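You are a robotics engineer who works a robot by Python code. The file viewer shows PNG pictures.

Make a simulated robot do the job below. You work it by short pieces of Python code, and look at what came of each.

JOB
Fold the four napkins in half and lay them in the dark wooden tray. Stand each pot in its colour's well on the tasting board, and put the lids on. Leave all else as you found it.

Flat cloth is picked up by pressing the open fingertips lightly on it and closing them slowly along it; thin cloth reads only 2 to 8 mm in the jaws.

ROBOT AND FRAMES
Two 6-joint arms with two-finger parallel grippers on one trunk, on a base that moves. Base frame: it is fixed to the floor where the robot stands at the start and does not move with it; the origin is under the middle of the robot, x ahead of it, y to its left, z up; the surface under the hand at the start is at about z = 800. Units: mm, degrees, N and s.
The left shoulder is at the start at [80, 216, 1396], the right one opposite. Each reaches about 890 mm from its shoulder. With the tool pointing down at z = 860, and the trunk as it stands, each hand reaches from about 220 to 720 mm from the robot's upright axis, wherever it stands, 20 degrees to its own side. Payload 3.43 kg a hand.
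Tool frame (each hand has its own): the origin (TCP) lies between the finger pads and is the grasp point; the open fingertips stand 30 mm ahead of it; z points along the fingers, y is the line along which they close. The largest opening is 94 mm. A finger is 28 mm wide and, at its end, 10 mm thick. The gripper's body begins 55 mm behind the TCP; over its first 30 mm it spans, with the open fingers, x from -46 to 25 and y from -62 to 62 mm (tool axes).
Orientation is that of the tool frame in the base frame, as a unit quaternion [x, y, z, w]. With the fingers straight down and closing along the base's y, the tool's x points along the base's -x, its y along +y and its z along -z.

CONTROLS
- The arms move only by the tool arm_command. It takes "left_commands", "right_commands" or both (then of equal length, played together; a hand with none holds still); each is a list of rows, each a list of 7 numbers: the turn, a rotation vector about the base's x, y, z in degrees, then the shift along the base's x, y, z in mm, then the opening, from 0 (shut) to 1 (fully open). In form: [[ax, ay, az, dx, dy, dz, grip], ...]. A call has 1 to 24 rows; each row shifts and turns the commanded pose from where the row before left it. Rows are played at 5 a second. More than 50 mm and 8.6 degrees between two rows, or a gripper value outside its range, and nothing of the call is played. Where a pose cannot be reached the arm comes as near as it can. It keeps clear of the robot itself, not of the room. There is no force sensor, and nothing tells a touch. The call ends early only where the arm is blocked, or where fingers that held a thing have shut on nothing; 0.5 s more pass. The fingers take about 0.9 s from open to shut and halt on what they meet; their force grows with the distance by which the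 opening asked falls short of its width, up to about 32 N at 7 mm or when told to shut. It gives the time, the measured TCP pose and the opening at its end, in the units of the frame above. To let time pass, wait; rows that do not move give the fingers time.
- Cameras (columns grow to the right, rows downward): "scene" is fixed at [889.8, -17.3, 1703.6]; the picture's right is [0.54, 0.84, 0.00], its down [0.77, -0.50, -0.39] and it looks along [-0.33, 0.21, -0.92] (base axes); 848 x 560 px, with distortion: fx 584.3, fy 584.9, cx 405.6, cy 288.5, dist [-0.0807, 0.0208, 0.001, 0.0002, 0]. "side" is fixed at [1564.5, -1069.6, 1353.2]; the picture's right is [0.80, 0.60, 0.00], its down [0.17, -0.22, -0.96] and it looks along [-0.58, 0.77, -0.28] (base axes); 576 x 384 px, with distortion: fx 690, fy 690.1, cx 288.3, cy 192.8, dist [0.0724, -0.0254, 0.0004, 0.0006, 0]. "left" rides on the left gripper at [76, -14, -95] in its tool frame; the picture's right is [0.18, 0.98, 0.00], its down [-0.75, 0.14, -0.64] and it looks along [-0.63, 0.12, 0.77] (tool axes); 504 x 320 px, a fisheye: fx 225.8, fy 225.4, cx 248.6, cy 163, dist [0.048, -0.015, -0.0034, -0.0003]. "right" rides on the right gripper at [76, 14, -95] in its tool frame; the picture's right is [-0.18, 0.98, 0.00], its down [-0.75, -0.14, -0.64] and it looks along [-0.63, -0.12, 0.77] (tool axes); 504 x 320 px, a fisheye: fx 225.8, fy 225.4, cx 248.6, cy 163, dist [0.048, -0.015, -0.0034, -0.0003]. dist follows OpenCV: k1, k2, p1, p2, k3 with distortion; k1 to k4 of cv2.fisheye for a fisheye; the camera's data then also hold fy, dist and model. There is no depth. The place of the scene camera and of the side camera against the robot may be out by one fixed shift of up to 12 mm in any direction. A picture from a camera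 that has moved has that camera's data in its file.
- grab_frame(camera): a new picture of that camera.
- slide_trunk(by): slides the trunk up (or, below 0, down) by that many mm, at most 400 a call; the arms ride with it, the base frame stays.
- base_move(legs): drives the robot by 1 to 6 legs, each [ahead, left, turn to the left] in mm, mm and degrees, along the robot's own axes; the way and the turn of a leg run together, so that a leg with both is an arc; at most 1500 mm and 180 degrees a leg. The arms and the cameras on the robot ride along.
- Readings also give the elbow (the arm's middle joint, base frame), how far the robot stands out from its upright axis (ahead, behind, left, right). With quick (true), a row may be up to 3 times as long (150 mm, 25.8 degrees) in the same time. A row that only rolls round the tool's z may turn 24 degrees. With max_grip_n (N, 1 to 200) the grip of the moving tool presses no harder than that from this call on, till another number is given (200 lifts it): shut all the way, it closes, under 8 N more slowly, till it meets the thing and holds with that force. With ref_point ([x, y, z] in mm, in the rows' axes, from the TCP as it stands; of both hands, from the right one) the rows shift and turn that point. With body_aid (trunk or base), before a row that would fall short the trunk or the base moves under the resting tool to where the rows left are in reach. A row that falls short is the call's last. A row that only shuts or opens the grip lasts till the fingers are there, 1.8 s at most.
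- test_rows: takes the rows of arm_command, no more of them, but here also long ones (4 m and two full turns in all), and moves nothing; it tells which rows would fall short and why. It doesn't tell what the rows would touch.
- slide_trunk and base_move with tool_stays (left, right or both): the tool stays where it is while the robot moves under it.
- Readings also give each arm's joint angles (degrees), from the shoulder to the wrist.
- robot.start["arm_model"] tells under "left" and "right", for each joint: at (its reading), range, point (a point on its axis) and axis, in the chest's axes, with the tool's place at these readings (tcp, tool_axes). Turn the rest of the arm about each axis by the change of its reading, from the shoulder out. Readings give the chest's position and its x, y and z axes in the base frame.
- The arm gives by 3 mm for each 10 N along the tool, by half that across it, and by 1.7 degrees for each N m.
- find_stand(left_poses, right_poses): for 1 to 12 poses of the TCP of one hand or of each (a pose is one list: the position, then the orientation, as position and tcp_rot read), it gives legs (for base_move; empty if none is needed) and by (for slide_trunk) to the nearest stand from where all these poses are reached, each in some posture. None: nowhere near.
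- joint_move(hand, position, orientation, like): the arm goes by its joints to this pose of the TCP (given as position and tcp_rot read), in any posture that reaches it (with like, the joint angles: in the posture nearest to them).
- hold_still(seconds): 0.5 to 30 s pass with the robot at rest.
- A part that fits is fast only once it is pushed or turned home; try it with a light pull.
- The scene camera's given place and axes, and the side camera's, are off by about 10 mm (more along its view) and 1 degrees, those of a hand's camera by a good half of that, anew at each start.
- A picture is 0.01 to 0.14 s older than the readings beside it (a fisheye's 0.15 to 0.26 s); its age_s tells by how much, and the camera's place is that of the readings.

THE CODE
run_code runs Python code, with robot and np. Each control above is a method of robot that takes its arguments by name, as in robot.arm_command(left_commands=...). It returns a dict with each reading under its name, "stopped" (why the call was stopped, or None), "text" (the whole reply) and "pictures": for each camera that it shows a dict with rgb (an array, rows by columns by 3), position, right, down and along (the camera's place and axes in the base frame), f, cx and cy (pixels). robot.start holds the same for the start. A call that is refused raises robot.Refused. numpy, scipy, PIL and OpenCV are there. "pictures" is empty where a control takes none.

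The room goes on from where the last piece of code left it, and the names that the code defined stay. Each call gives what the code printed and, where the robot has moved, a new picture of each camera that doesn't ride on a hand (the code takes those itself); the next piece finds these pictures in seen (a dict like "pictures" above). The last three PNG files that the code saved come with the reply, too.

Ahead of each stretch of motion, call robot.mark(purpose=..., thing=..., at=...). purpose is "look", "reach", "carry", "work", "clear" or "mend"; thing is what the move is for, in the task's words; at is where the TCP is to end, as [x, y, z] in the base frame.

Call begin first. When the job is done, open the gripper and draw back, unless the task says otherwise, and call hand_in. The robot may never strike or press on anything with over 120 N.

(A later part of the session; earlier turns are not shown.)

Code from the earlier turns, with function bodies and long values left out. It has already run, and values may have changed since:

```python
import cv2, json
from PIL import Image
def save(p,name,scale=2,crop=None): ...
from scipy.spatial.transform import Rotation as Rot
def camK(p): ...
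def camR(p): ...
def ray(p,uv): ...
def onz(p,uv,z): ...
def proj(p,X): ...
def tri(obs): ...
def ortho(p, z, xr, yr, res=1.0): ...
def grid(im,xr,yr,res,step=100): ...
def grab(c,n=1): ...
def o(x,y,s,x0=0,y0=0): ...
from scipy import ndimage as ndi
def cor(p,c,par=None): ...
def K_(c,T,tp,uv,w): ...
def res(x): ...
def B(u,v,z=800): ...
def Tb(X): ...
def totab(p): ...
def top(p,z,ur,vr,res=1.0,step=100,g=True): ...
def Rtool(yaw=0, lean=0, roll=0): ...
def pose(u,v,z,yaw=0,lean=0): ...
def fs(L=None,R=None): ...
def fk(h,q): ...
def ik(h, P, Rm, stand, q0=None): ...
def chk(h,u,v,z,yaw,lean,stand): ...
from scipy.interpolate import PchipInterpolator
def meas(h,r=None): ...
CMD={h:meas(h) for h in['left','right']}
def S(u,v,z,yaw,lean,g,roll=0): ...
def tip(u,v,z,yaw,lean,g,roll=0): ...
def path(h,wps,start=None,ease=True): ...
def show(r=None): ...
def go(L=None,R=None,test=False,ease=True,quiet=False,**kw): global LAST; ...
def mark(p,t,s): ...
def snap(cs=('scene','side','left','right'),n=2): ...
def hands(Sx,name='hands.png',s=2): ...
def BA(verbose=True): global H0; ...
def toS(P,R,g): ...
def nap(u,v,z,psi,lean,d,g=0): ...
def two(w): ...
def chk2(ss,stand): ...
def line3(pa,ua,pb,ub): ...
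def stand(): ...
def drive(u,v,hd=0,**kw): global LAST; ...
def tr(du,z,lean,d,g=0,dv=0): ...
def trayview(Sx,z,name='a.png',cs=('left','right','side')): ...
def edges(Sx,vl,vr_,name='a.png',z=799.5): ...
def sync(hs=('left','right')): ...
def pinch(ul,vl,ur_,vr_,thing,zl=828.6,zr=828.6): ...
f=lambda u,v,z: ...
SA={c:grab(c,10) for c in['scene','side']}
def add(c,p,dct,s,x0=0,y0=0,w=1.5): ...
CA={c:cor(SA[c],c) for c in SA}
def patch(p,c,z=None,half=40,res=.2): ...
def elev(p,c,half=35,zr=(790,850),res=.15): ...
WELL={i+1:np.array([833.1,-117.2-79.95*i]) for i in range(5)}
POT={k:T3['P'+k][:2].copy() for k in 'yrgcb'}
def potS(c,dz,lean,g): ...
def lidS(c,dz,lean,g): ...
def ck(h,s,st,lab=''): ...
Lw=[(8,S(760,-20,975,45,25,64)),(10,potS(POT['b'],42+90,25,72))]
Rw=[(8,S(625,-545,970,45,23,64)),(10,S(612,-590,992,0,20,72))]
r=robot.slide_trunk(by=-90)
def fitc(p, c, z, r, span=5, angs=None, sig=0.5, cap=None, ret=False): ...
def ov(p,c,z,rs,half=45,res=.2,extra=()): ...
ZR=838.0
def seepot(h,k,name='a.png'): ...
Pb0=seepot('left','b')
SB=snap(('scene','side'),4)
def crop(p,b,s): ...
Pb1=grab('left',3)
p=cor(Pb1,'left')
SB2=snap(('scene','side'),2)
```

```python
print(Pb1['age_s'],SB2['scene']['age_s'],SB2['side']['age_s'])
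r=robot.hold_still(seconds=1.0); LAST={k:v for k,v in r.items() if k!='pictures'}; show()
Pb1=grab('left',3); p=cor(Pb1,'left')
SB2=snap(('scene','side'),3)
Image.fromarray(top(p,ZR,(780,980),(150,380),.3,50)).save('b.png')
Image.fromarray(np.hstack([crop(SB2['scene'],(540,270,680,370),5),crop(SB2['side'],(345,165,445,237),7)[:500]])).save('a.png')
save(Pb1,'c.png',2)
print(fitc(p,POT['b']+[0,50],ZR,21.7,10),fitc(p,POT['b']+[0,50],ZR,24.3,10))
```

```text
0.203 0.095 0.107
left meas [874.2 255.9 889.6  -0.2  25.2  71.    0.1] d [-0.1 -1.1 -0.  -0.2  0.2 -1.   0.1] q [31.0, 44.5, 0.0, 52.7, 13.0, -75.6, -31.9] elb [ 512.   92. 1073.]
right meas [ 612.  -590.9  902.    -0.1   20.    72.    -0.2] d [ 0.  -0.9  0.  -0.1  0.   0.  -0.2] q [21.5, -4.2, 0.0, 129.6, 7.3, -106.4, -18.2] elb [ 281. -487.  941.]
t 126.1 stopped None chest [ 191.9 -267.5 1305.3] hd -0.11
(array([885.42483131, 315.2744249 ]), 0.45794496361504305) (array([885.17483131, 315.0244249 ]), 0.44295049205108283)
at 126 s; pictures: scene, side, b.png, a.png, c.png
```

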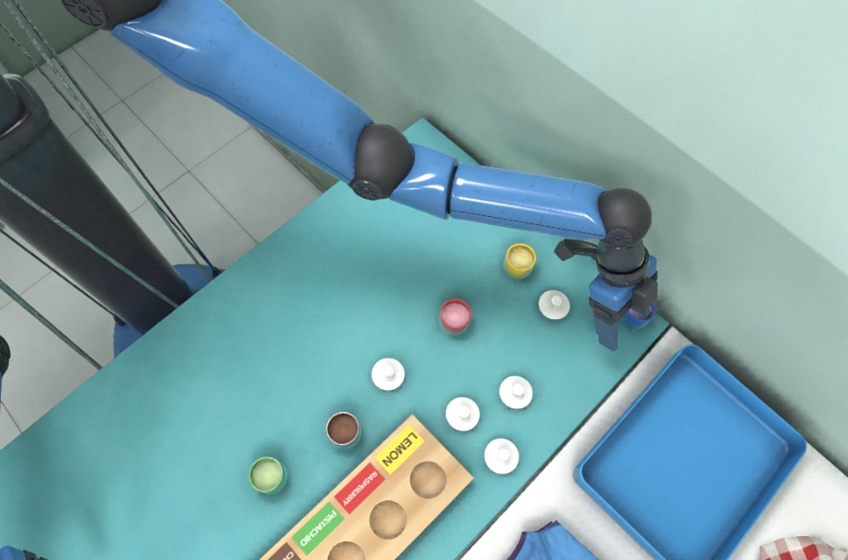

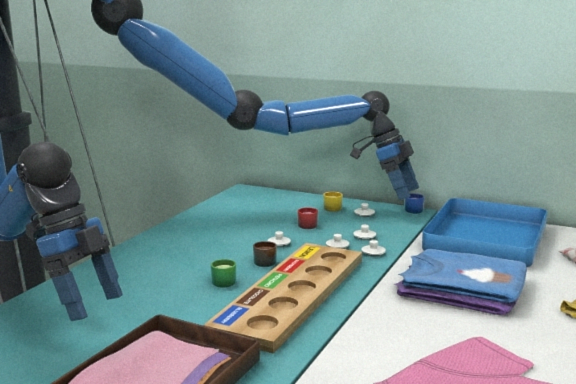

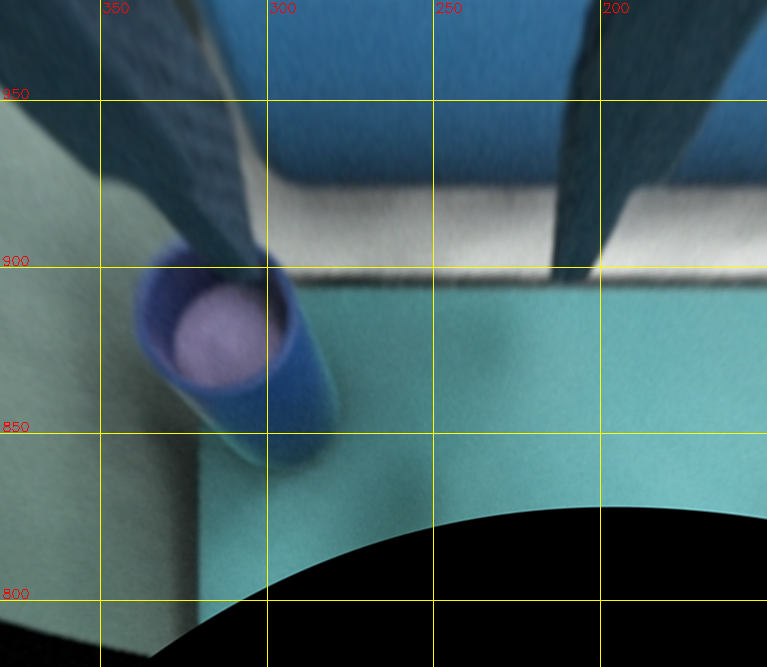

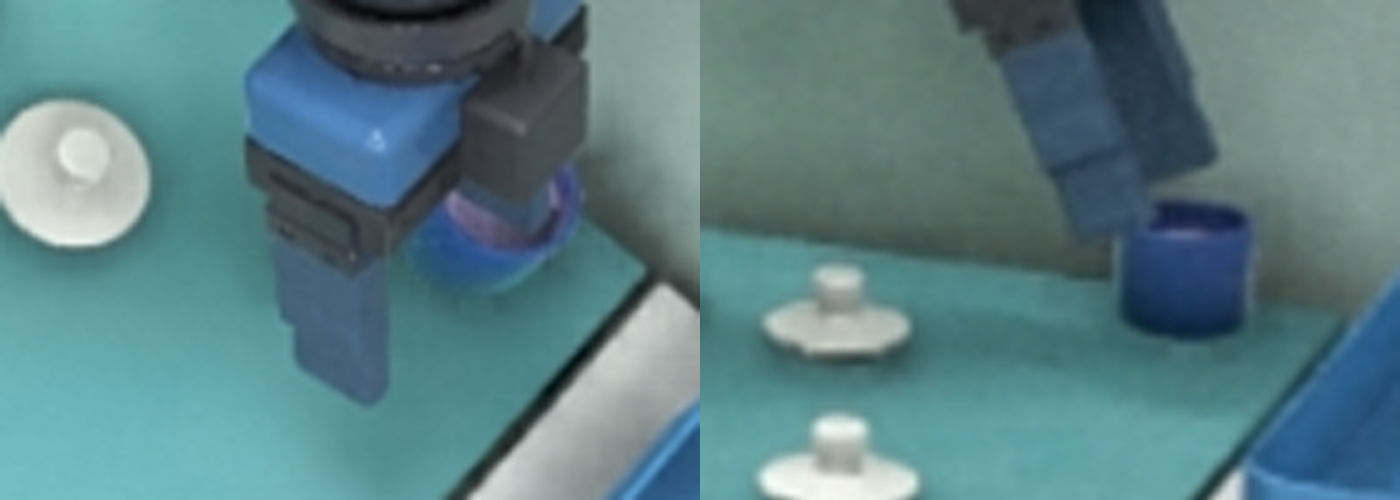

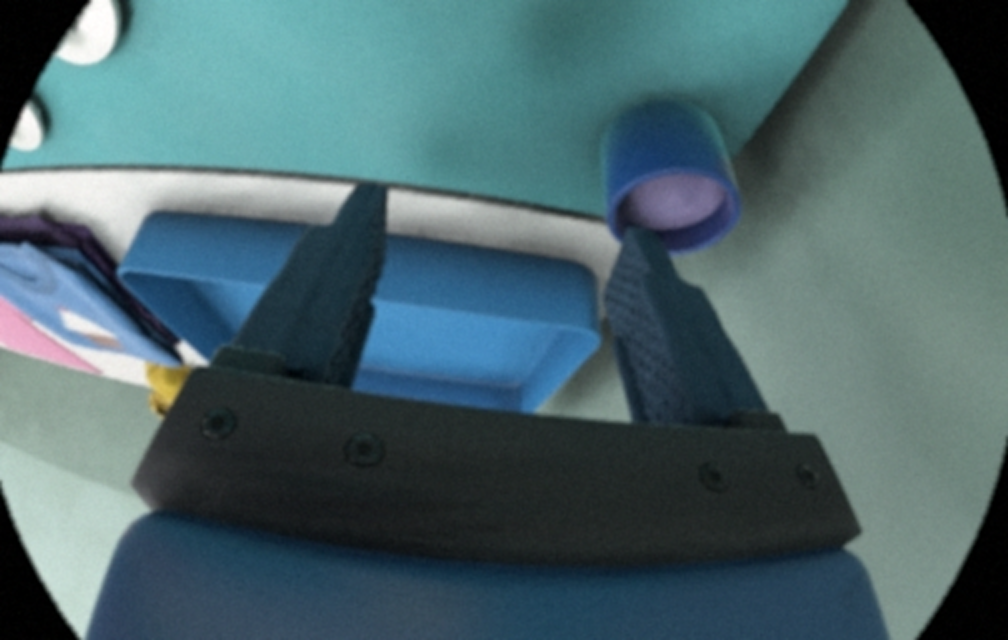

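```python
POT['b']=np.array([885.3,315.1])
def wall_edge(p,cols,r0,r1):
    out=[]
    for c in cols:
        a,b=int(r0(c)),int(r1(c)); f=p['rgb'][a:b,c-3:c+4].astype(float).mean((1,2)); g=-np.gradient(ndi.gaussian_filter1d(f,1)); i=np.argmax(g[2:-2])+2
        out.append((c,a+(np.arange(i-2,i+3)*g[i-2:i+3]).sum()/g[i-2:i+3].sum()))
    return np.array(out)
e1=wall_edge(SA['scene'],[520,600,700,800],lambda c:(c-470)*.71-18,lambda c:(c-470)*.71+18); e2=wall_edge(SA['side'],[120,550],lambda c:55,lambda c:105)
print(e1.round(1),e2.round(1)); print(Tb(line3(CA['side'],e2,CA['scene'],e1)).round(1))
def GS(c,dz,psi,lean,g,back=12,zlow=814.5):
    l=np.radians(lean); R=Rot.from_euler('z',psi,degrees=True)*Rtool(0,lean); ax=Tb(R.apply([0,0,1.]))
    t=np.array([c[0]+back*ax[0],c[1]+back*ax[1],zlow+14*np.sin(l)+dz]); return toS(t-30*ax,R,g)
def flow(q0,wps,**kw):
    # q=(u,v,dz,psi,lean,g): per-row states that keep a held thing level
    ts=[0];qs=[q0]
    for n,q in wps: ts.append(ts[-1]+n); qs.append(q)
    qs=np.array(qs,float); N=ts[-1]; f=PchipInterpolator([-1]+ts+[N+1],np.vstack([qs[0],qs,qs[-1]]))(np.arange(1,N+1)); f[:,5]=np.interp(np.arange(1,N+1),ts,qs[:,5])
    return [(1,GS(q[:2],*q[2:],**kw)) for q in f]
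st=stand();print(st)
for psi,l in[(60,35),(62,40),(55,40),(65,42)]:
    for dz in(0,40): ck('left',GS(POT['b'],dz,psi,l,64),st,str((psi,l)))
for psi in(0,-15,-30): ck('left',GS(WELL[5],11,psi,40,64),st,'W5')
sync(['left'])
q0=(882,256,42,0,25,72)
w=flow(q0,[(10,(*POT['b'],34,62,40,64)),(5,(*POT['b'],0,62,40,64))],back=10)
go(w,test=True,ease=False)
```

```text
[[520.   32.1]
 [600.   89.1]
 [700.  163. ]
 [800.  238.9]] [[120.  67.]
 [550.  91.]]
[[ 512.9  362.7 1117.2]
 [ 652.9  363.9 1117. ]
 [ 812.9  364.5 1117. ]
 [ 959.9  365.1 1117. ]]
(np.float64(191.86295458453677), np.float64(-267.45096122110306), np.float64(-0.10712657722939944), np.float64(1305.3))
(60, 35) left [880. 306. 847.  65.  17.] [ 25.  49.   0.  34. -24. -55.  44.] err 0.0 elb [ 541.   73. 1093.]
(60, 35) left [880. 306. 887.  65.  17.] [ 25.  46.   0.  46. -22. -64.  40.] err 0.0 elb [ 533.   70. 1082.]
(62, 40) left [880. 305. 846.  68.  18.] [ 24.  46.   0.  37. -30. -53.  50.] err 0.0 elb [ 534.   63. 1080.]
(62, 40) left [880. 305. 886.  68.  18.] [ 24.  44.   0.  48. -27. -61.  45.] err 0.0 elb [ 527.   60. 1070.]
(55, 40) left [879. 306. 846.  62.  22.] [ 25.  43.   0.  43. -24. -52.  39.] err 0.0 elb [ 519.   64. 1064.]
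(55, 40) left [879. 306. 886.  62.  22.] [ 25.  41.   0.  53. -22. -60.  35.] err 0.0 elb [ 514.   62. 1058.]
(65, 42) left [880. 304. 846.  71.  16.] [ 23.  47.   0.  35. -34. -53.  56.] err 0.0 elb [ 538.   60. 1084.]
(65, 42) left [880. 304. 886.  71.  16.] [ 23.  44.   0.  47. -31. -61.  50.] err 0.0 elb [ 529.   56. 1071.]
W5 left [ 822. -437.  857.    0.   40.] [-43.  37.   0.  55. -29. -64.  49.] err 0.0 elb [ 455. -221. 1040.]
W5 left [ 822. -434.  857.  -19.   38.] [-39.  33.   0.  63. -18. -59.  29.] err 0.0 elb [ 448. -197. 1021.]
W5 left [ 823. -431.  857.  -37.   34.] [-36.  31.   0.  66.  -4. -57.   7.] err 0.0 elb [ 449. -179. 1014.]
left 15 rows max 9.7 9.4
every row is in reach
at 126 s; pictures: scene, side
```

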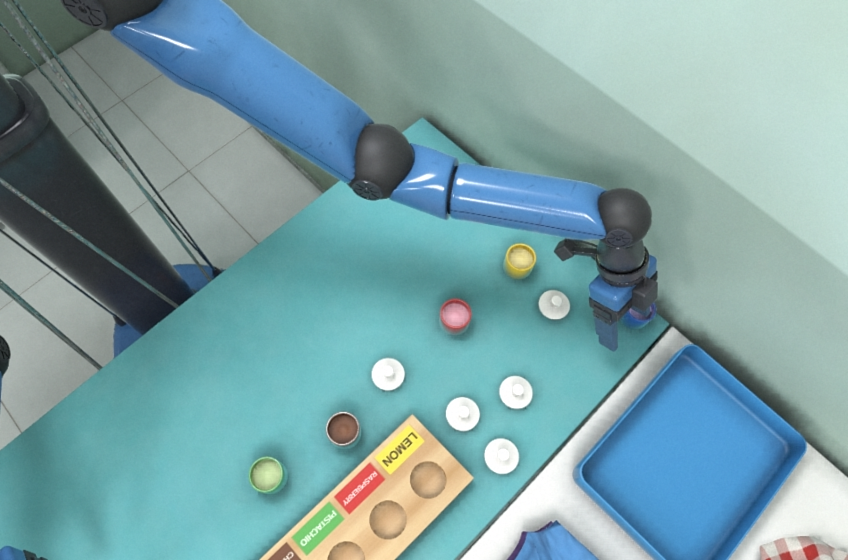

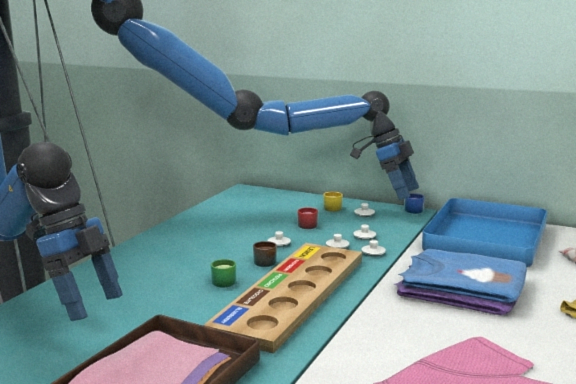

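```python
q0=(882,256,42,0,25,72)
q1=(*POT['b'],34,55,36,64)
w=flow(q0,[(11,q1)],back=10)
mark('mend','blue pot',w[-1][1]); go(w,ease=False)
def seepot(h,k,name='a.png'):
    p0=grab(h,3); p=cor(p0,h); c=POT[k]
    c1,s1=fitc(p,c,ZR,21.7); c2,s2=fitc(p,c,ZR,24.3); print(k,'inner',c1.round(1),(c1-c).round(1),round(s1,2),'outer',(c2-c).round(1),round(s2,2))
    im=cv2.resize(p0['rgb'],None,fx=450/320,fy=450/320,interpolation=cv2.INTER_CUBIC)
    Image.fromarray(np.hstack([ov(p,c,ZR,[21.7,24.3]),im])).save(name); return p0
Pb2=seepot('left','b')
```

```text
left meas [878.5 306.  881.4  60.5  19.8  65.   30.7] d [-0.1  0.5  0.4  0.1  0.1  1.  -0. ] q [25.9, 43.8, 0.0, 49.0, -18.8, -61.7, 33.6] elb [ 522.   69. 1069.]
right meas [ 611.9 -591.   901.9   -0.1   20.    72.    -0.2] d [-0.1 -1.  -0.1 -0.1  0.   0.  -0.2] q [21.5, -4.2, 0.0, 129.5, 7.3, -106.4, -18.2] elb [ 281. -487.  941.]
t 128.8 stopped None chest [ 191.7 -267.5 1305.3] hd -0.11
b inner [886.3 318.6] [1.  3.5] 0.47 outer [0.5 2.2] 0.49
at 129 s; pictures: scene, side, a.png
```

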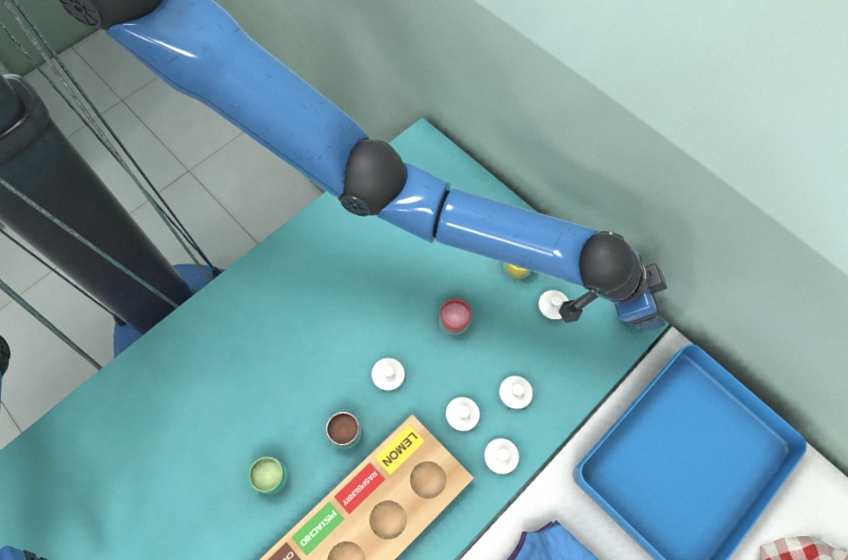

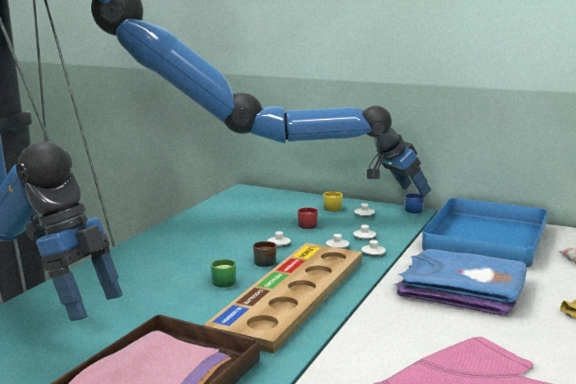

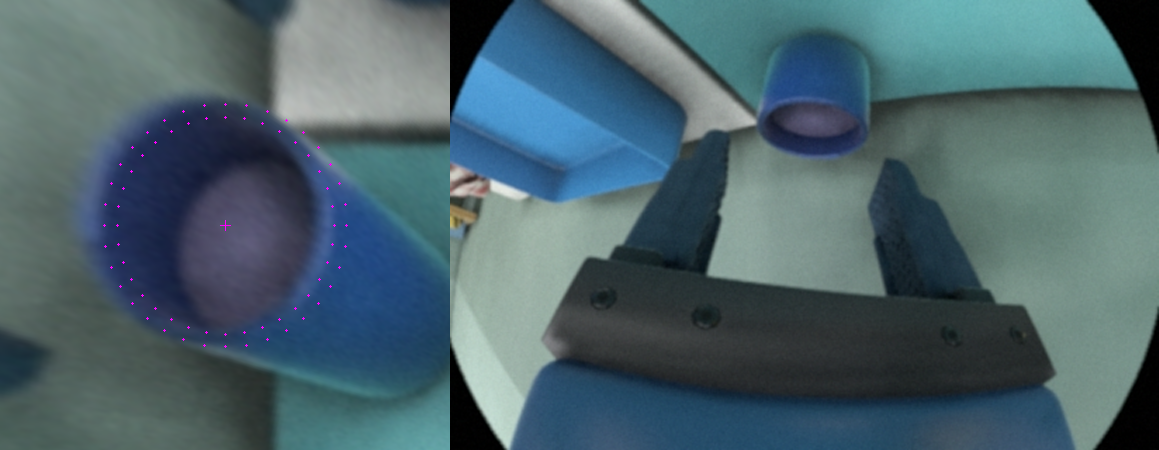

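```python
for z in(838,839,840,841):
    print(z,[ (fitc(cor(p,c),POT['b'],z,r,6,angs)[0]).round(1).tolist() for p,c,r,angs in[(Pb1,'left',24.0,None),(Pb2,'left',24.0,None),(Pb1,'left',21.8,None),(Pb2,'left',21.8,None),(SB2['scene'],'scene',24.0,np.arange(-110,80,3)),(SB2['scene'],'scene',21.8,np.arange(-110,80,3))]])
Image.fromarray(np.hstack([ov(cor(SB2['scene'],'scene'),POT['b'],839,[21.7,24.3]),elev(cor(SB2['side'],'side'),np.r_[POT['b'],0],zr=(785,853))[:450]])).save('a.png')
```

```text
838 [[884.8, 314.8], [885.6, 317.1], [887.0, 314.1], [886.6, 318.8], [883.8, 319.6], [884.0, 317.4]]
839 [[884.0, 314.4], [885.0, 316.1], [886.0, 313.6], [887.6, 316.4], [883.8, 319.1], [884.0, 316.6]]
840 [[883.0, 313.8], [884.3, 315.1], [884.8, 312.8], [886.6, 315.1], [883.6, 318.6], [884.0, 316.1]]
841 [[882.0, 313.4], [883.6, 314.1], [882.0, 311.1], [885.6, 313.8], [883.6, 318.1], [884.0, 315.6]]
at 129 s; pictures: a.png
```

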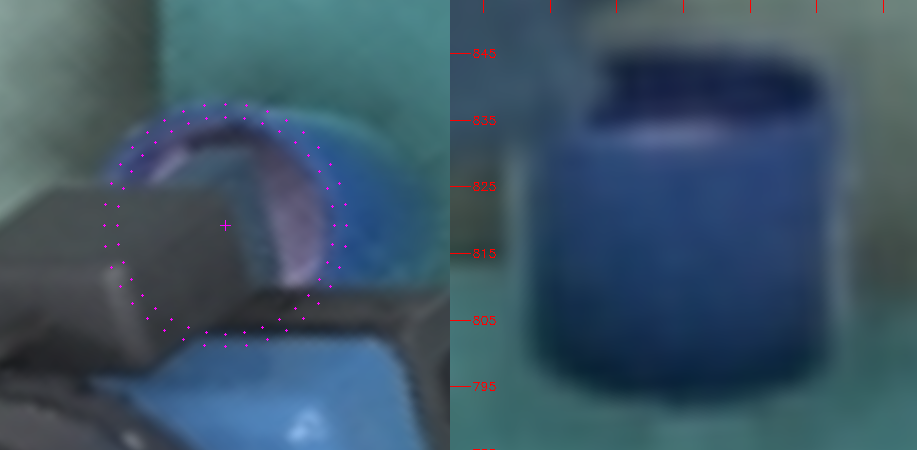

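```python
ZR=839.0
POT['b']=np.array([884.7,315.7])
q2=(*POT['b'],0,55,36,64)
w=flow(q1,[(5,q2)],back=10); g=w[-1][1].copy(); g[5]=0; w.append((1,g))
mark('reach','blue pot',g); go(w,ease=False,max_grip_n=16)
Gb=grab('left',3); Gbr=dict(LAST)
im=cv2.resize(Gb['rgb'],None,fx=450/320,fy=450/320,interpolation=cv2.INTER_CUBIC)
Image.fromarray(np.hstack([ov(cor(Gb,'left'),POT['b'],ZR,[21.7,24.3]),ov(cor(Gb,'left'),POT['b'],800.5,[23.3]),im])).save('a.png')
q2=(*POT['b'],0,55,36,0); q3=(*WELL[5],31,-20,36,0)
w=flow(q2,[(3,(882,305,36,53,36,0)),(3,(872,205,55,43,36,0)),(13,(838,-345,55,-10,36,0)),(5,q3)],back=10)
go(w,ease=False,test=True)
```

```text
left meas [878.1 306.2 847.7  60.5  19.8  49.3  30.7] d [ 0.2  0.2  0.7  0.1  0.1 49.3 -0. ] q [26.0, 45.0, 0.0, 40.6, -20.3, -54.9, 36.4] elb [ 526.   71. 1075.]
right meas [ 612.  -591.   901.9   -0.2   20.    72.    -0.2] d [-0.  -1.  -0.1 -0.2  0.   0.  -0.2] q [21.5, -4.2, 0.0, 129.5, 7.3, -106.4, -18.2] elb [ 281. -487.  941.]
t 131.5 stopped None chest [ 191.7 -267.5 1305.3] hd -0.11
left 24 rows max 48.0 4.6
every row is in reach
at 132 s; pictures: scene, side, a.png
```

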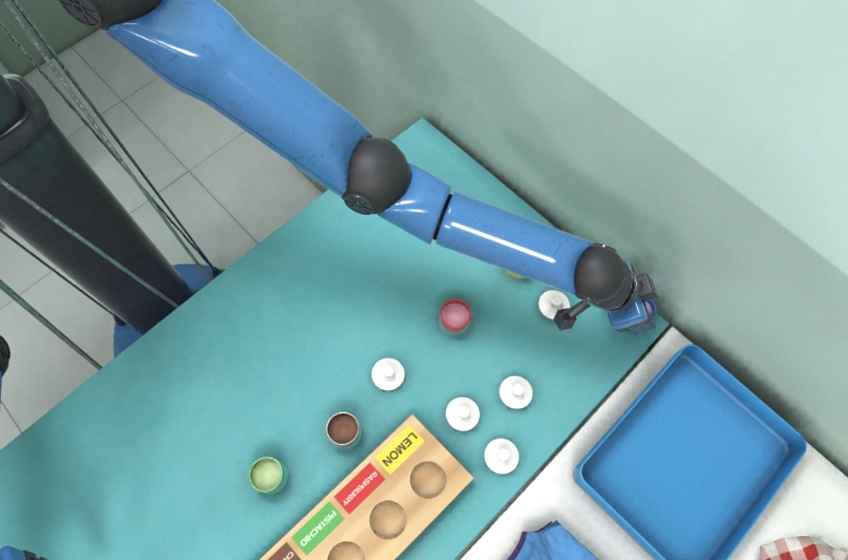

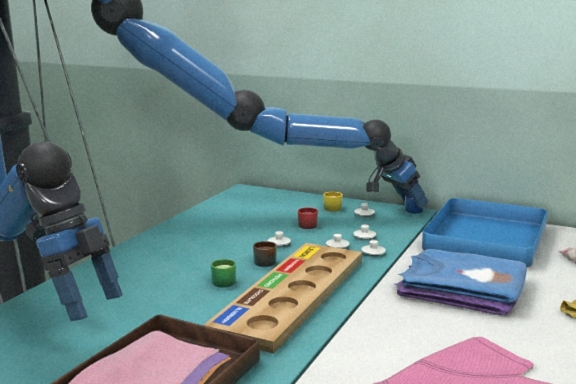

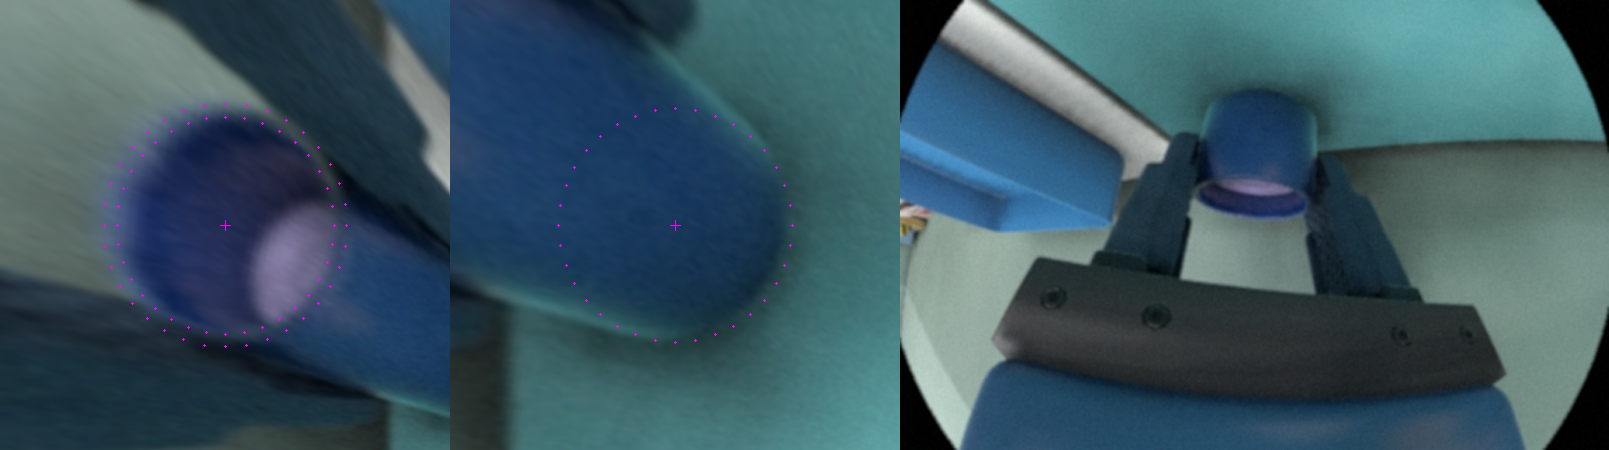

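```python
mark('carry','blue pot',GS(WELL[5],11,-20,36,0,back=10)); go(w,ease=False)
ZB=821.5
def seewell(h,i,dz,name='a.png',side=True):
    p0=grab(h,3); p=cor(p0,h); c=WELL[i]; ps=cor(grab('side',3),'side')
    im=cv2.resize(p0['rgb'],None,fx=450/320,fy=450/320,interpolation=cv2.INTER_CUBIC)
    r1=np.hstack([ov(p,c,ZB,[26.2]),ov(p,c,800.5+dz,[23.3]),ov(p,c,ZR+dz,[21.7,24.3])])
    e=elev(ps,np.r_[c,0],zr=(805,885),res=80/450)[:450]
    r2=np.hstack([im,e]); r2=np.pad(r2,((0,0),(0,r1.shape[1]-r2.shape[1]),(0,0)))
    Image.fromarray(np.vstack([r1,r2])).save(name); return p0
Wb=seewell('left',5,31)
```

```text
left meas [ 821.7 -432.   878.3  -23.9   33.4   49.3  -13.8] d [-0.4  1.   0.3  0.3 -0.1 49.3  0.2] q [-37.7, 34.0, 0.0, 66.0, -11.5, -65.9, 19.5] elb [ 456. -195. 1026.]
right meas [ 612.  -591.1  901.8   -0.1   20.    72.    -0.2] d [-0.  -1.1 -0.2 -0.1  0.   0.  -0.2] q [21.5, -4.2, 0.0, 129.5, 7.3, -106.4, -18.2] elb [ 281. -487.  941.]
t 137.4 stopped None chest [ 191.8 -267.7 1305.3] hd -0.11
at 137 s; pictures: scene, side, a.png
```

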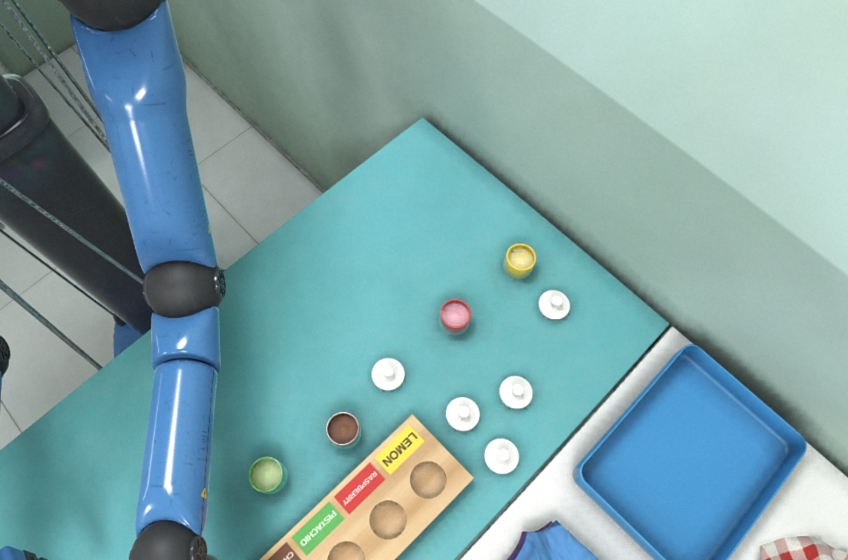

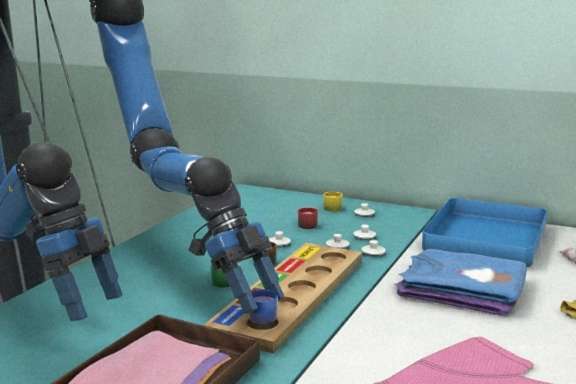

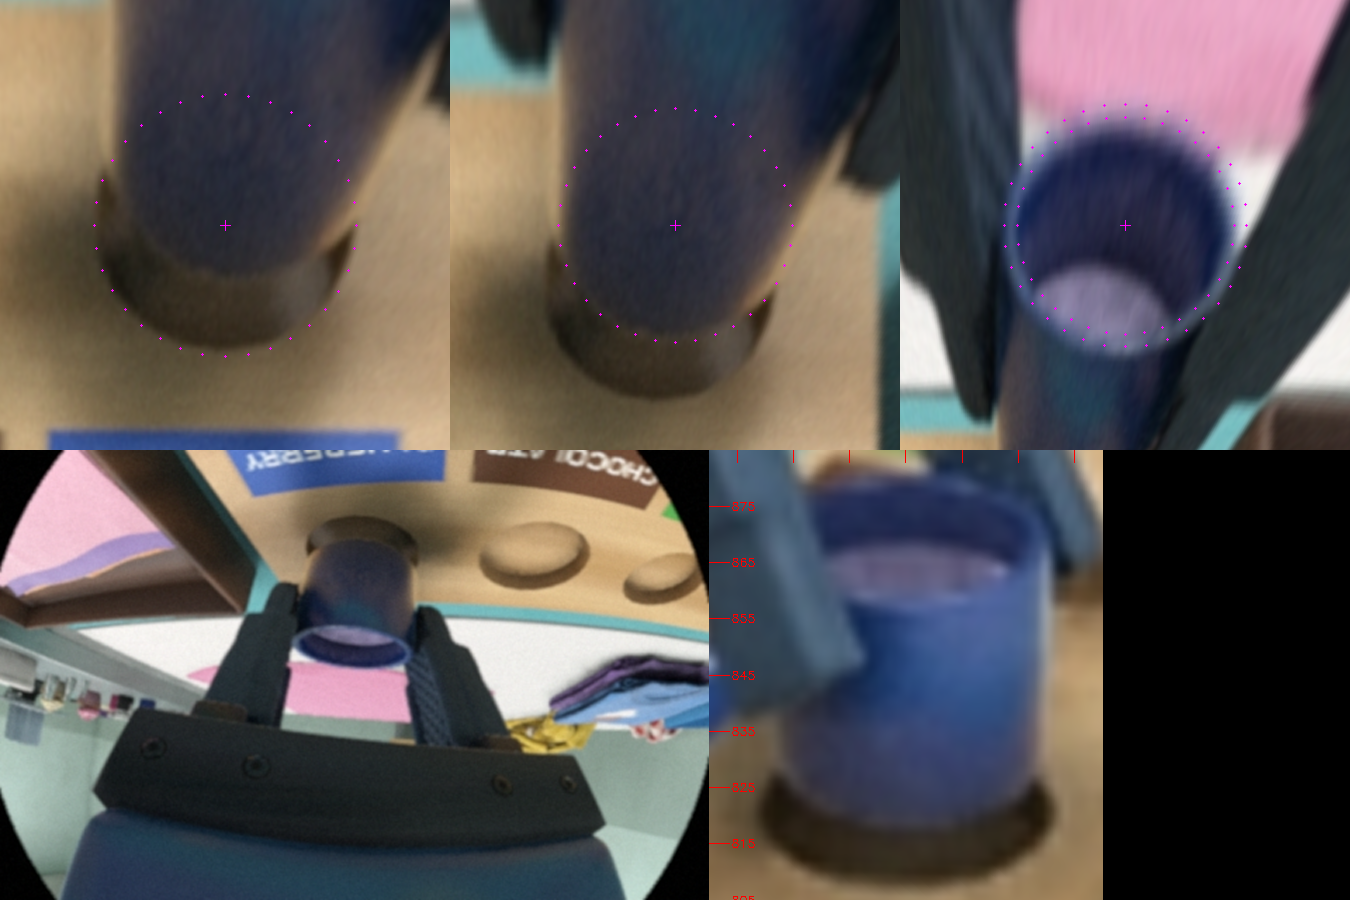

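```python
q4=(WELL[5][0],WELL[5][1]-0.8,10.0,-20,36,0)
w=flow(q3,[(5,q4)],back=10); go(w,ease=False)
Wb=seewell('left',5,11.5)
```

```text
left meas [ 820.9 -432.9  859.7  -24.    33.7   49.3  -13.9] d [-1.2  0.9  2.7  0.2  0.1 49.3  0.1] q [-37.9, 34.0, 0.0, 62.6, -11.9, -62.4, 20.5] elb [ 456. -195. 1026.]
right meas [ 611.4 -590.9  902.3   -0.1   20.1   72.    -0.2] d [-0.6 -0.9  0.3 -0.1  0.1  0.  -0.2] q [21.5, -4.2, 0.0, 129.5, 7.3, -106.4, -18.2] elb [ 281. -487.  941.]
t 138.7 stopped None chest [ 190.9 -267.3 1305.4] hd -0.11
at 139 s; pictures: scene, side, a.png
```

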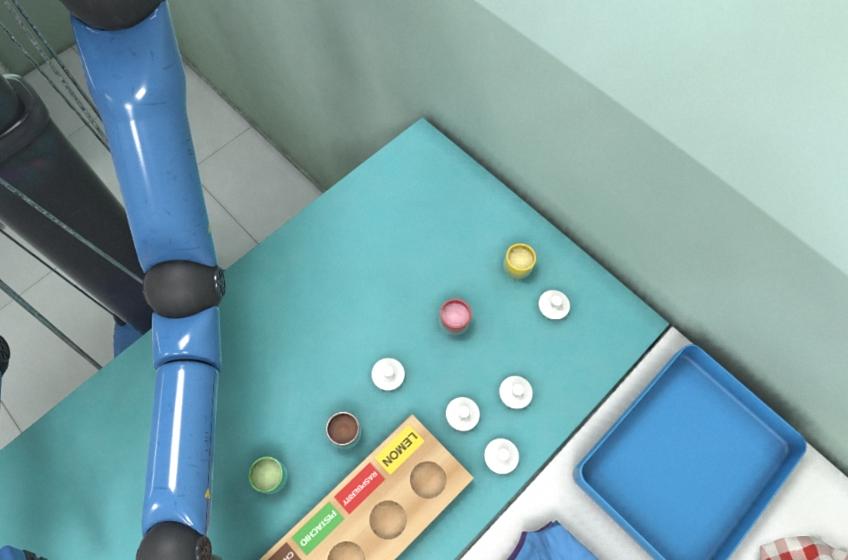

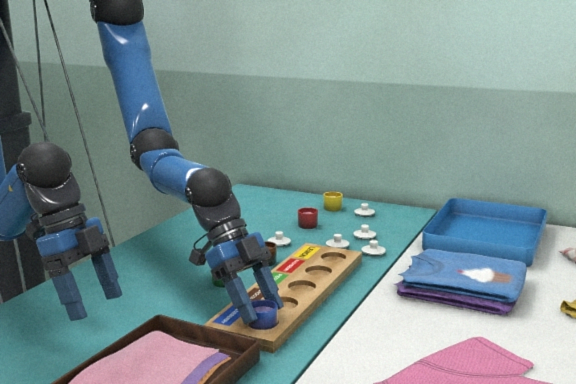

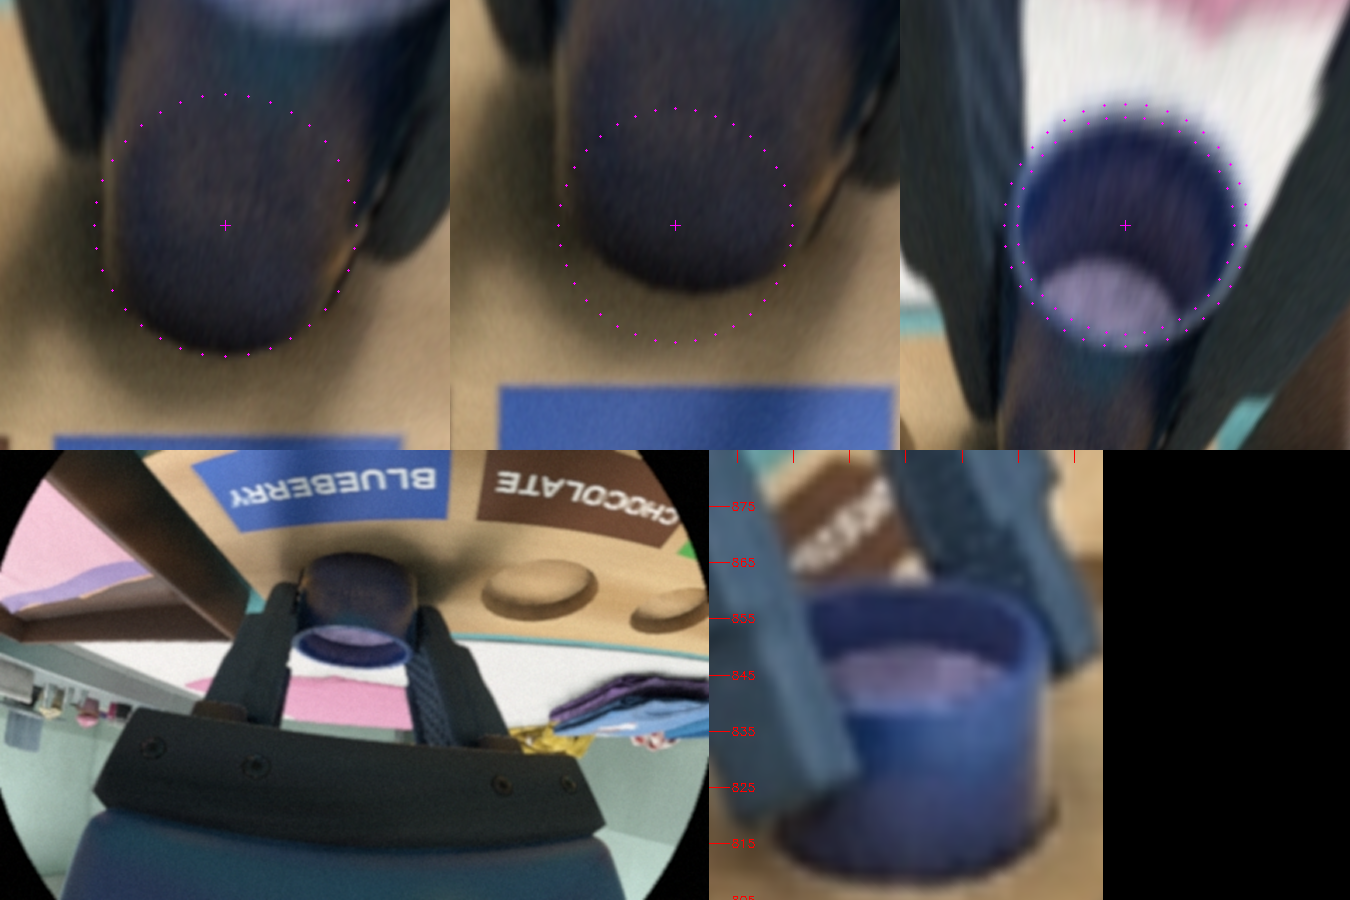

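```python
qa=(q4[0],q4[1],11.5,-20,36,66)
qy=(*POT['y'],34,0,16,68)
w=flow(q4,[(1,qa),(3,(829,-434,50,-20,35,68)),(3,(805,-345,70,-16,30,68)),(12,(698,165,60,-2,18,68)),(5,qy)],back=10)
mark('reach','yellow pot',GS(POT['y'],0,0,16,0,back=10)); go(w,ease=False)
Py0=seepot('left','y')
```

```text
left 24 rows max 51.2 2.6
Traceback (most recent call last):
  File "code56", line 5, in <module>
    mark('reach','yellow pot',GS(POT['y'],0,0,16,0,back=10)); go(w,ease=False)
                                                              ~~^^^^^^^^^^^^^^
  File "code9", line 44, in go
    r=robot.arm_command(**args,**kw); LAST={k:v for k,v in r.items() if k!='pictures'}
Refused: row 12 steps farther than a row can; nothing moved
at 139 s; pictures: scene, side
```

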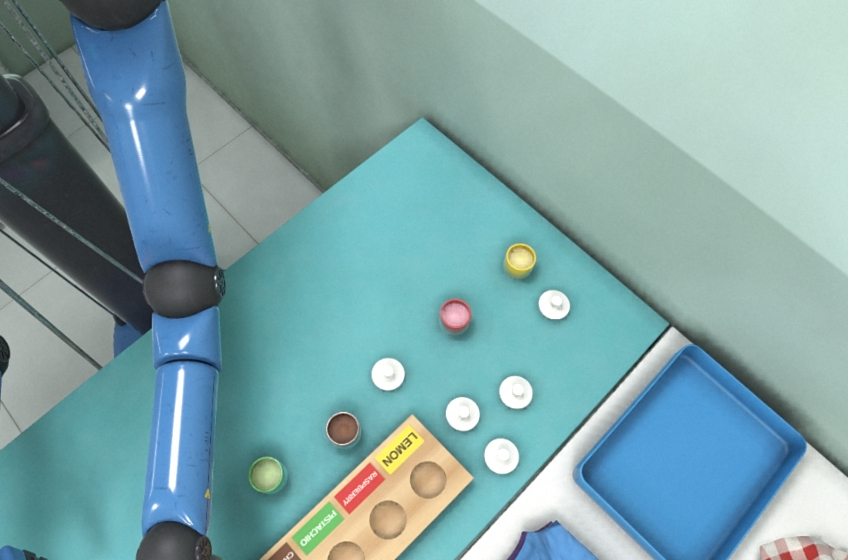

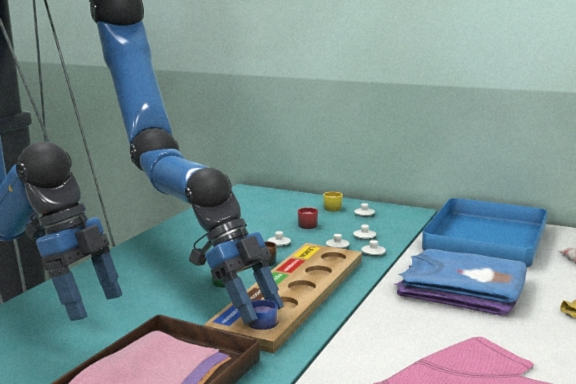

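```python
def grip(h,g,**kw):
    s=CMD[h].copy(); s[5]=g
    return go(**{('L' if h=='left' else 'R'):[(1,s)]},ease=False,**kw)
mark('clear','blue pot',GS(WELL[5],50,-20,36,0,back=10)); grip('left',66,quiet=True); print(LAST['left_width'])
qa=(*q4[:5],66)
w=flow(qa,[(3,(829,-434,50,-20,35,68)),(3,(805,-345,70,-16,30,68)),(13,(698,165,60,-2,18,68)),(5,qy)],back=10)
mark('reach','yellow pot',GS(POT['y'],0,0,16,0,back=10)); go(w,ease=False)
Py0=seepot('left','y')
```

```text
66.2
left meas [682.  243.  881.2  -0.3  16.   66.2  -0.3] d [-1.1  1.2  0.  -0.3  0.  -1.8 -0.3] q [40.0, 19.8, 0.0, 95.3, 10.7, -102.7, -36.6] elb [393.  49. 977.]
right meas [ 611.9 -590.9  901.9   -0.1   20.    72.    -0.2] d [-0.1 -0.9 -0.1 -0.1  0.   0.  -0.2] q [21.5, -4.2, 0.0, 129.5, 7.3, -106.4, -18.2] elb [ 281. -487.  941.]
t 144.7 stopped None chest [ 191.7 -267.4 1305.3] hd -0.11
y inner [688.1 242.6] [-0.5  0.8] 0.58 outer [-0.2  1.2] 0.59
at 145 s; pictures: scene, side, a.png
```

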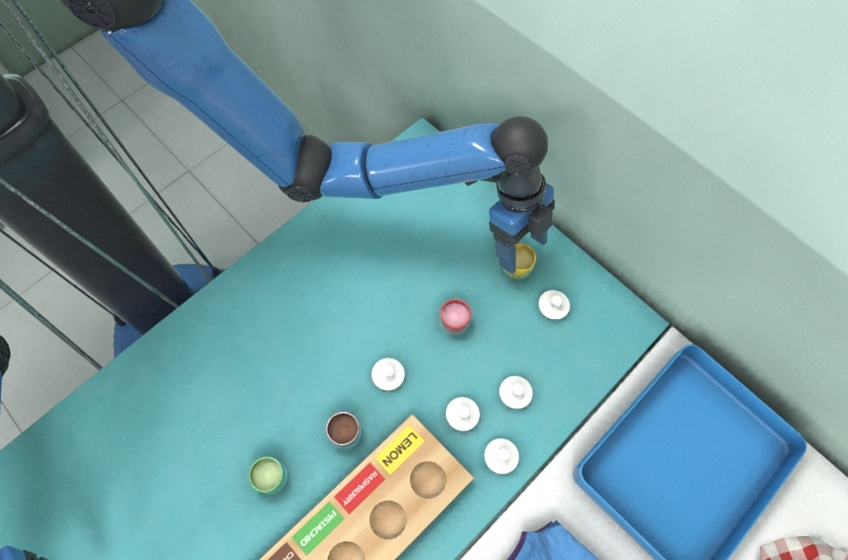

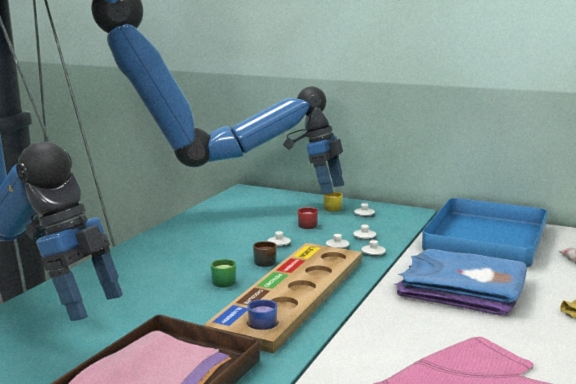

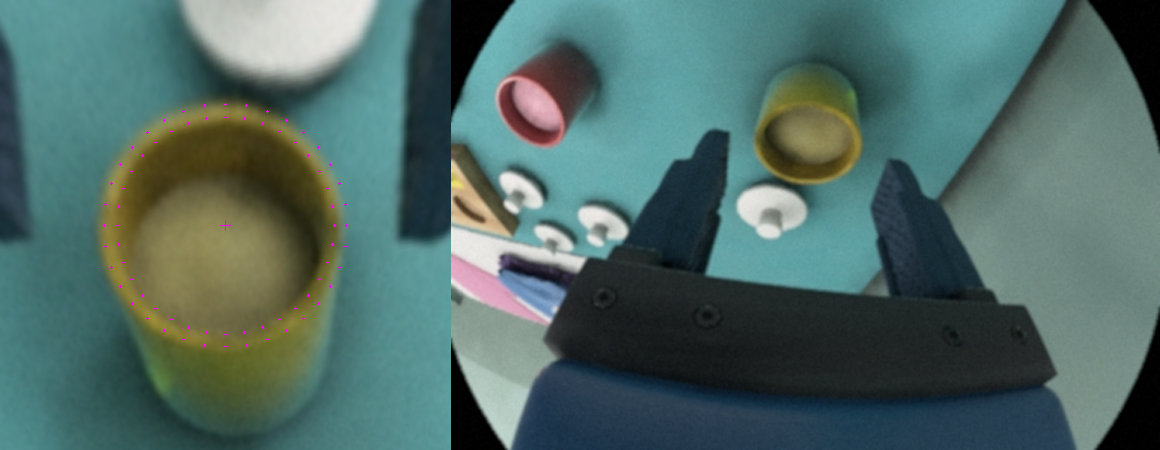

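```python
NAME=dict(y='yellow pot',r='red pot',g='green pot',c='brown pot',b='blue pot')
Q={}
def gof(h,wps,back=10,other=None,**kw):
    w=flow(Q[h],wps,back=back); r=go(**{('L' if h=='left' else 'R'):w},ease=False,**kw); Q[h]=tuple(wps[-1][1]); return r
def takepot(h,k,i,mid,n):
    sync([h]); c=POT[k]; psi,l=Q[h][3],Q[h][4]
    mark('reach',NAME[k],GS(c,0,psi,l,0,back=10)); gof(h,[(4,(*c,0,psi,l,Q[h][5]))],quiet=True)
    grip(h,0,quiet=True,max_grip_n=16); Q[h]=(*Q[h][:5],0); print('grip',LAST[h+'_width'],(meas(h)-CMD[h]).round(1))
    assert 45<LAST[h+'_width']<51
    mark('carry',NAME[k],GS(WELL[i],12,psi,l,0,back=10))
    gof(h,[(m[0],(*m[1],psi,l,0)) for m in mid]+[(n,(*WELL[i],31,psi,l,0))])
    return seewell(h,i,31)
Q['left']=qy; POT['y']=POT['y']+[-0.3,0.7]
Wy=takepot('left','y',1,[(3,(692,235,36)),(3,(725,160,54)),(7,(818,-80,50))],4)
```

```text
grip 49.3 [ 0.4 -0.1  0.3 -0.1  0.  49.3 -0.3]
left meas [ 827.9 -117.6  878.5   -0.3   15.9   49.3   -0.3] d [ 0.3 -0.4  0.3 -0.3 -0.1 49.3 -0.3] q [-7.2, 26.3, 0.0, 84.6, -1.7, -95.1, 6.8] elb [464. -77. 997.]
right meas [ 612.  -591.   901.9   -0.1   20.    72.    -0.2] d [-0.  -1.  -0.1 -0.1  0.   0.  -0.2] q [21.5, -4.2, 0.0, 129.5, 7.3, -106.4, -18.2] elb [ 281. -487.  941.]
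t 151.1 stopped None chest [ 191.8 -267.5 1305.3] hd -0.11
at 151 s; pictures: scene, side, a.png
```

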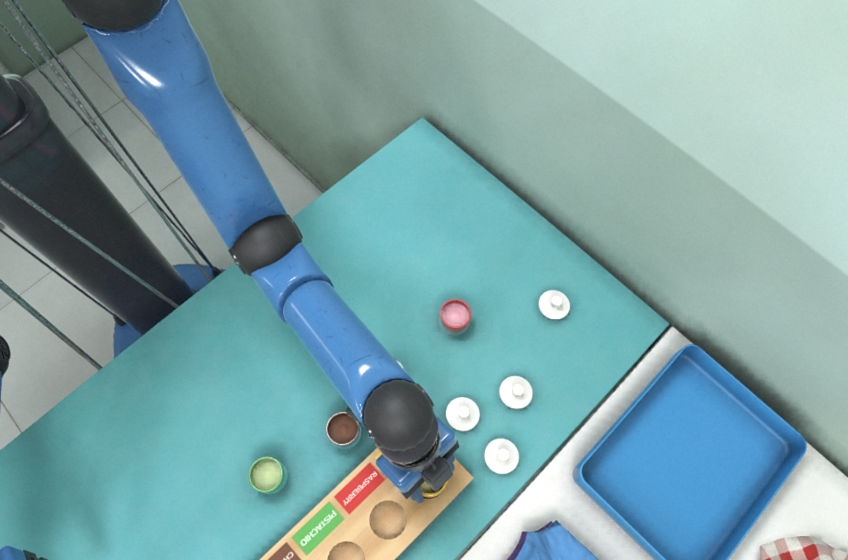

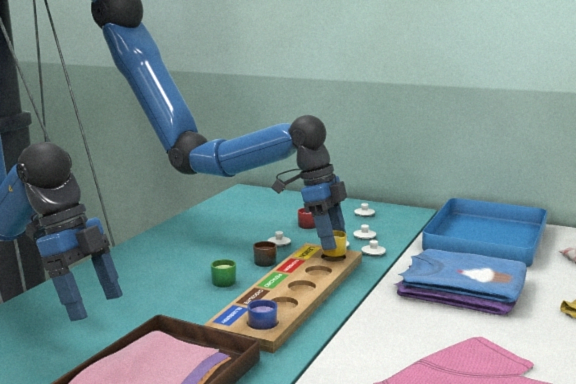

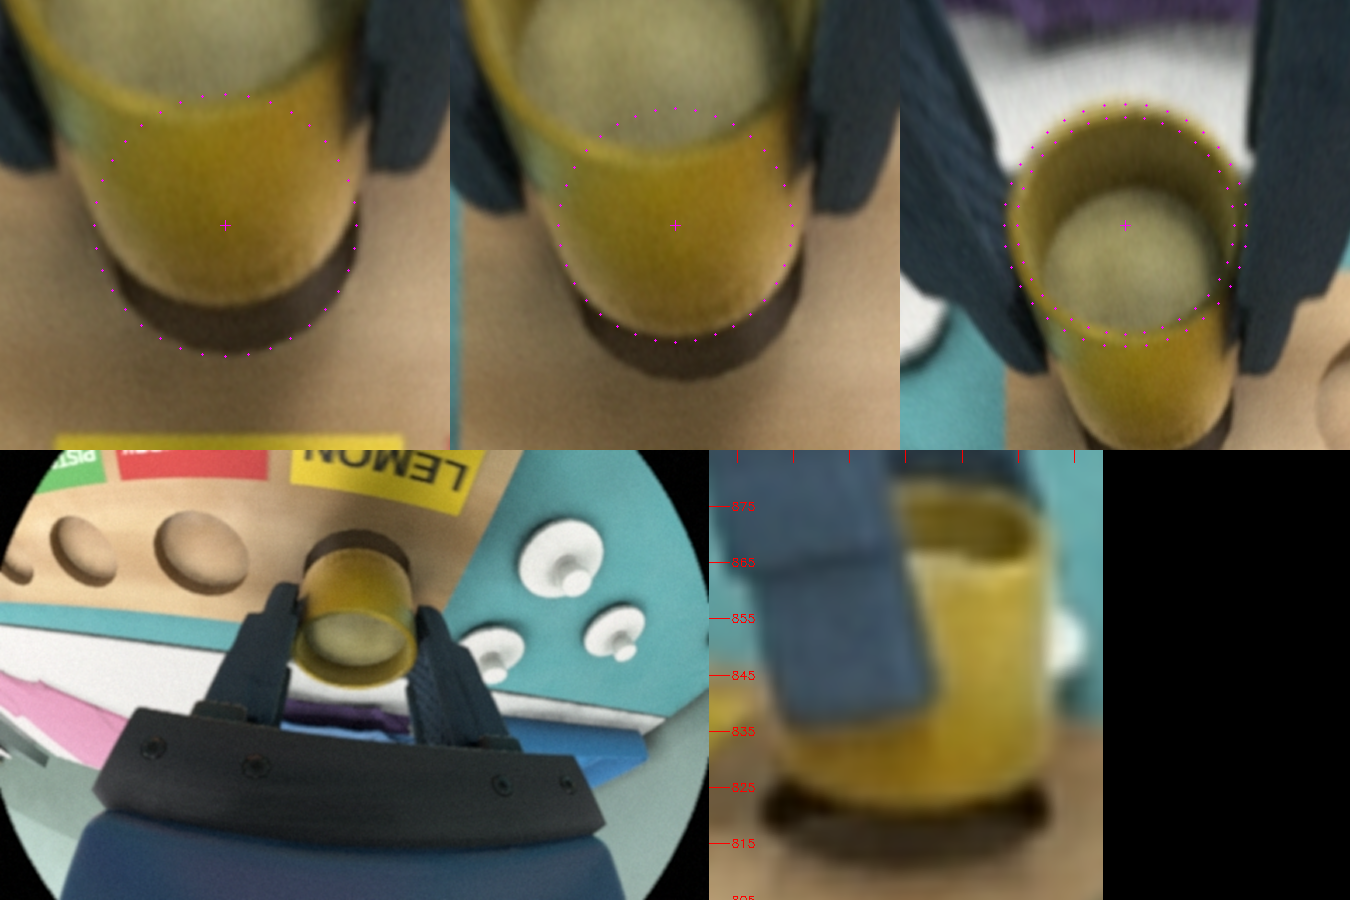

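```python
def setpot(h,k,i,off=(0,0)):
    c=WELL[i]+off; psi,l=Q[h][3],Q[h][4]
    gof(h,[(4,(*c,11.2,psi,l,0))],quiet=True); e=meas(h)-CMD[h]; print('set',e.round(1))
    assert e[2]<3.5
    mark('clear',NAME[k],GS(c,50,psi,l,0,back=10)); grip(h,66,quiet=True); Q[h]=(*Q[h][:5],66); assert LAST[h+'_width']>60
setpot('left','y',1,(0,-0.3))
mark('reach','red pot',GS(POT['r'],0,0,16,0,back=10))
gof('left',[(3,(830,-115,50,0,16,66)),(3,(790,-55,60,0,16,66)),(4,(700,68,52,0,16,66)),(3,(*POT['r'],34,0,16,66))])
Pr0=seepot('left','r')
```

```text
set [ 0.8 -0.5  0.5 -0.3 -0.1 49.3 -0.3]
left meas [677.9  91.5 881.5  -0.3  16.3  66.2   0. ] d [ 0.1 -0.5  0.3 -0.3  0.3  0.2  0. ] q [22.5, 7.5, 0.0, 112.7, 6.3, -105.0, -20.2] elb [349. -20. 951.]
right meas [ 611.9 -591.   901.9   -0.1   20.    72.    -0.2] d [-0.1 -1.  -0.1 -0.1  0.   0.  -0.2] q [21.5, -4.2, 0.0, 129.5, 7.3, -106.4, -18.2] elb [ 281. -487.  941.]
t 156.1 stopped None chest [ 191.6 -267.6 1305.3] hd -0.11
r inner [684.3  90. ] [ 1. -2.] 0.59 outer [ 0.2 -0.5] 0.66
at 156 s; pictures: scene, side, a.png
```

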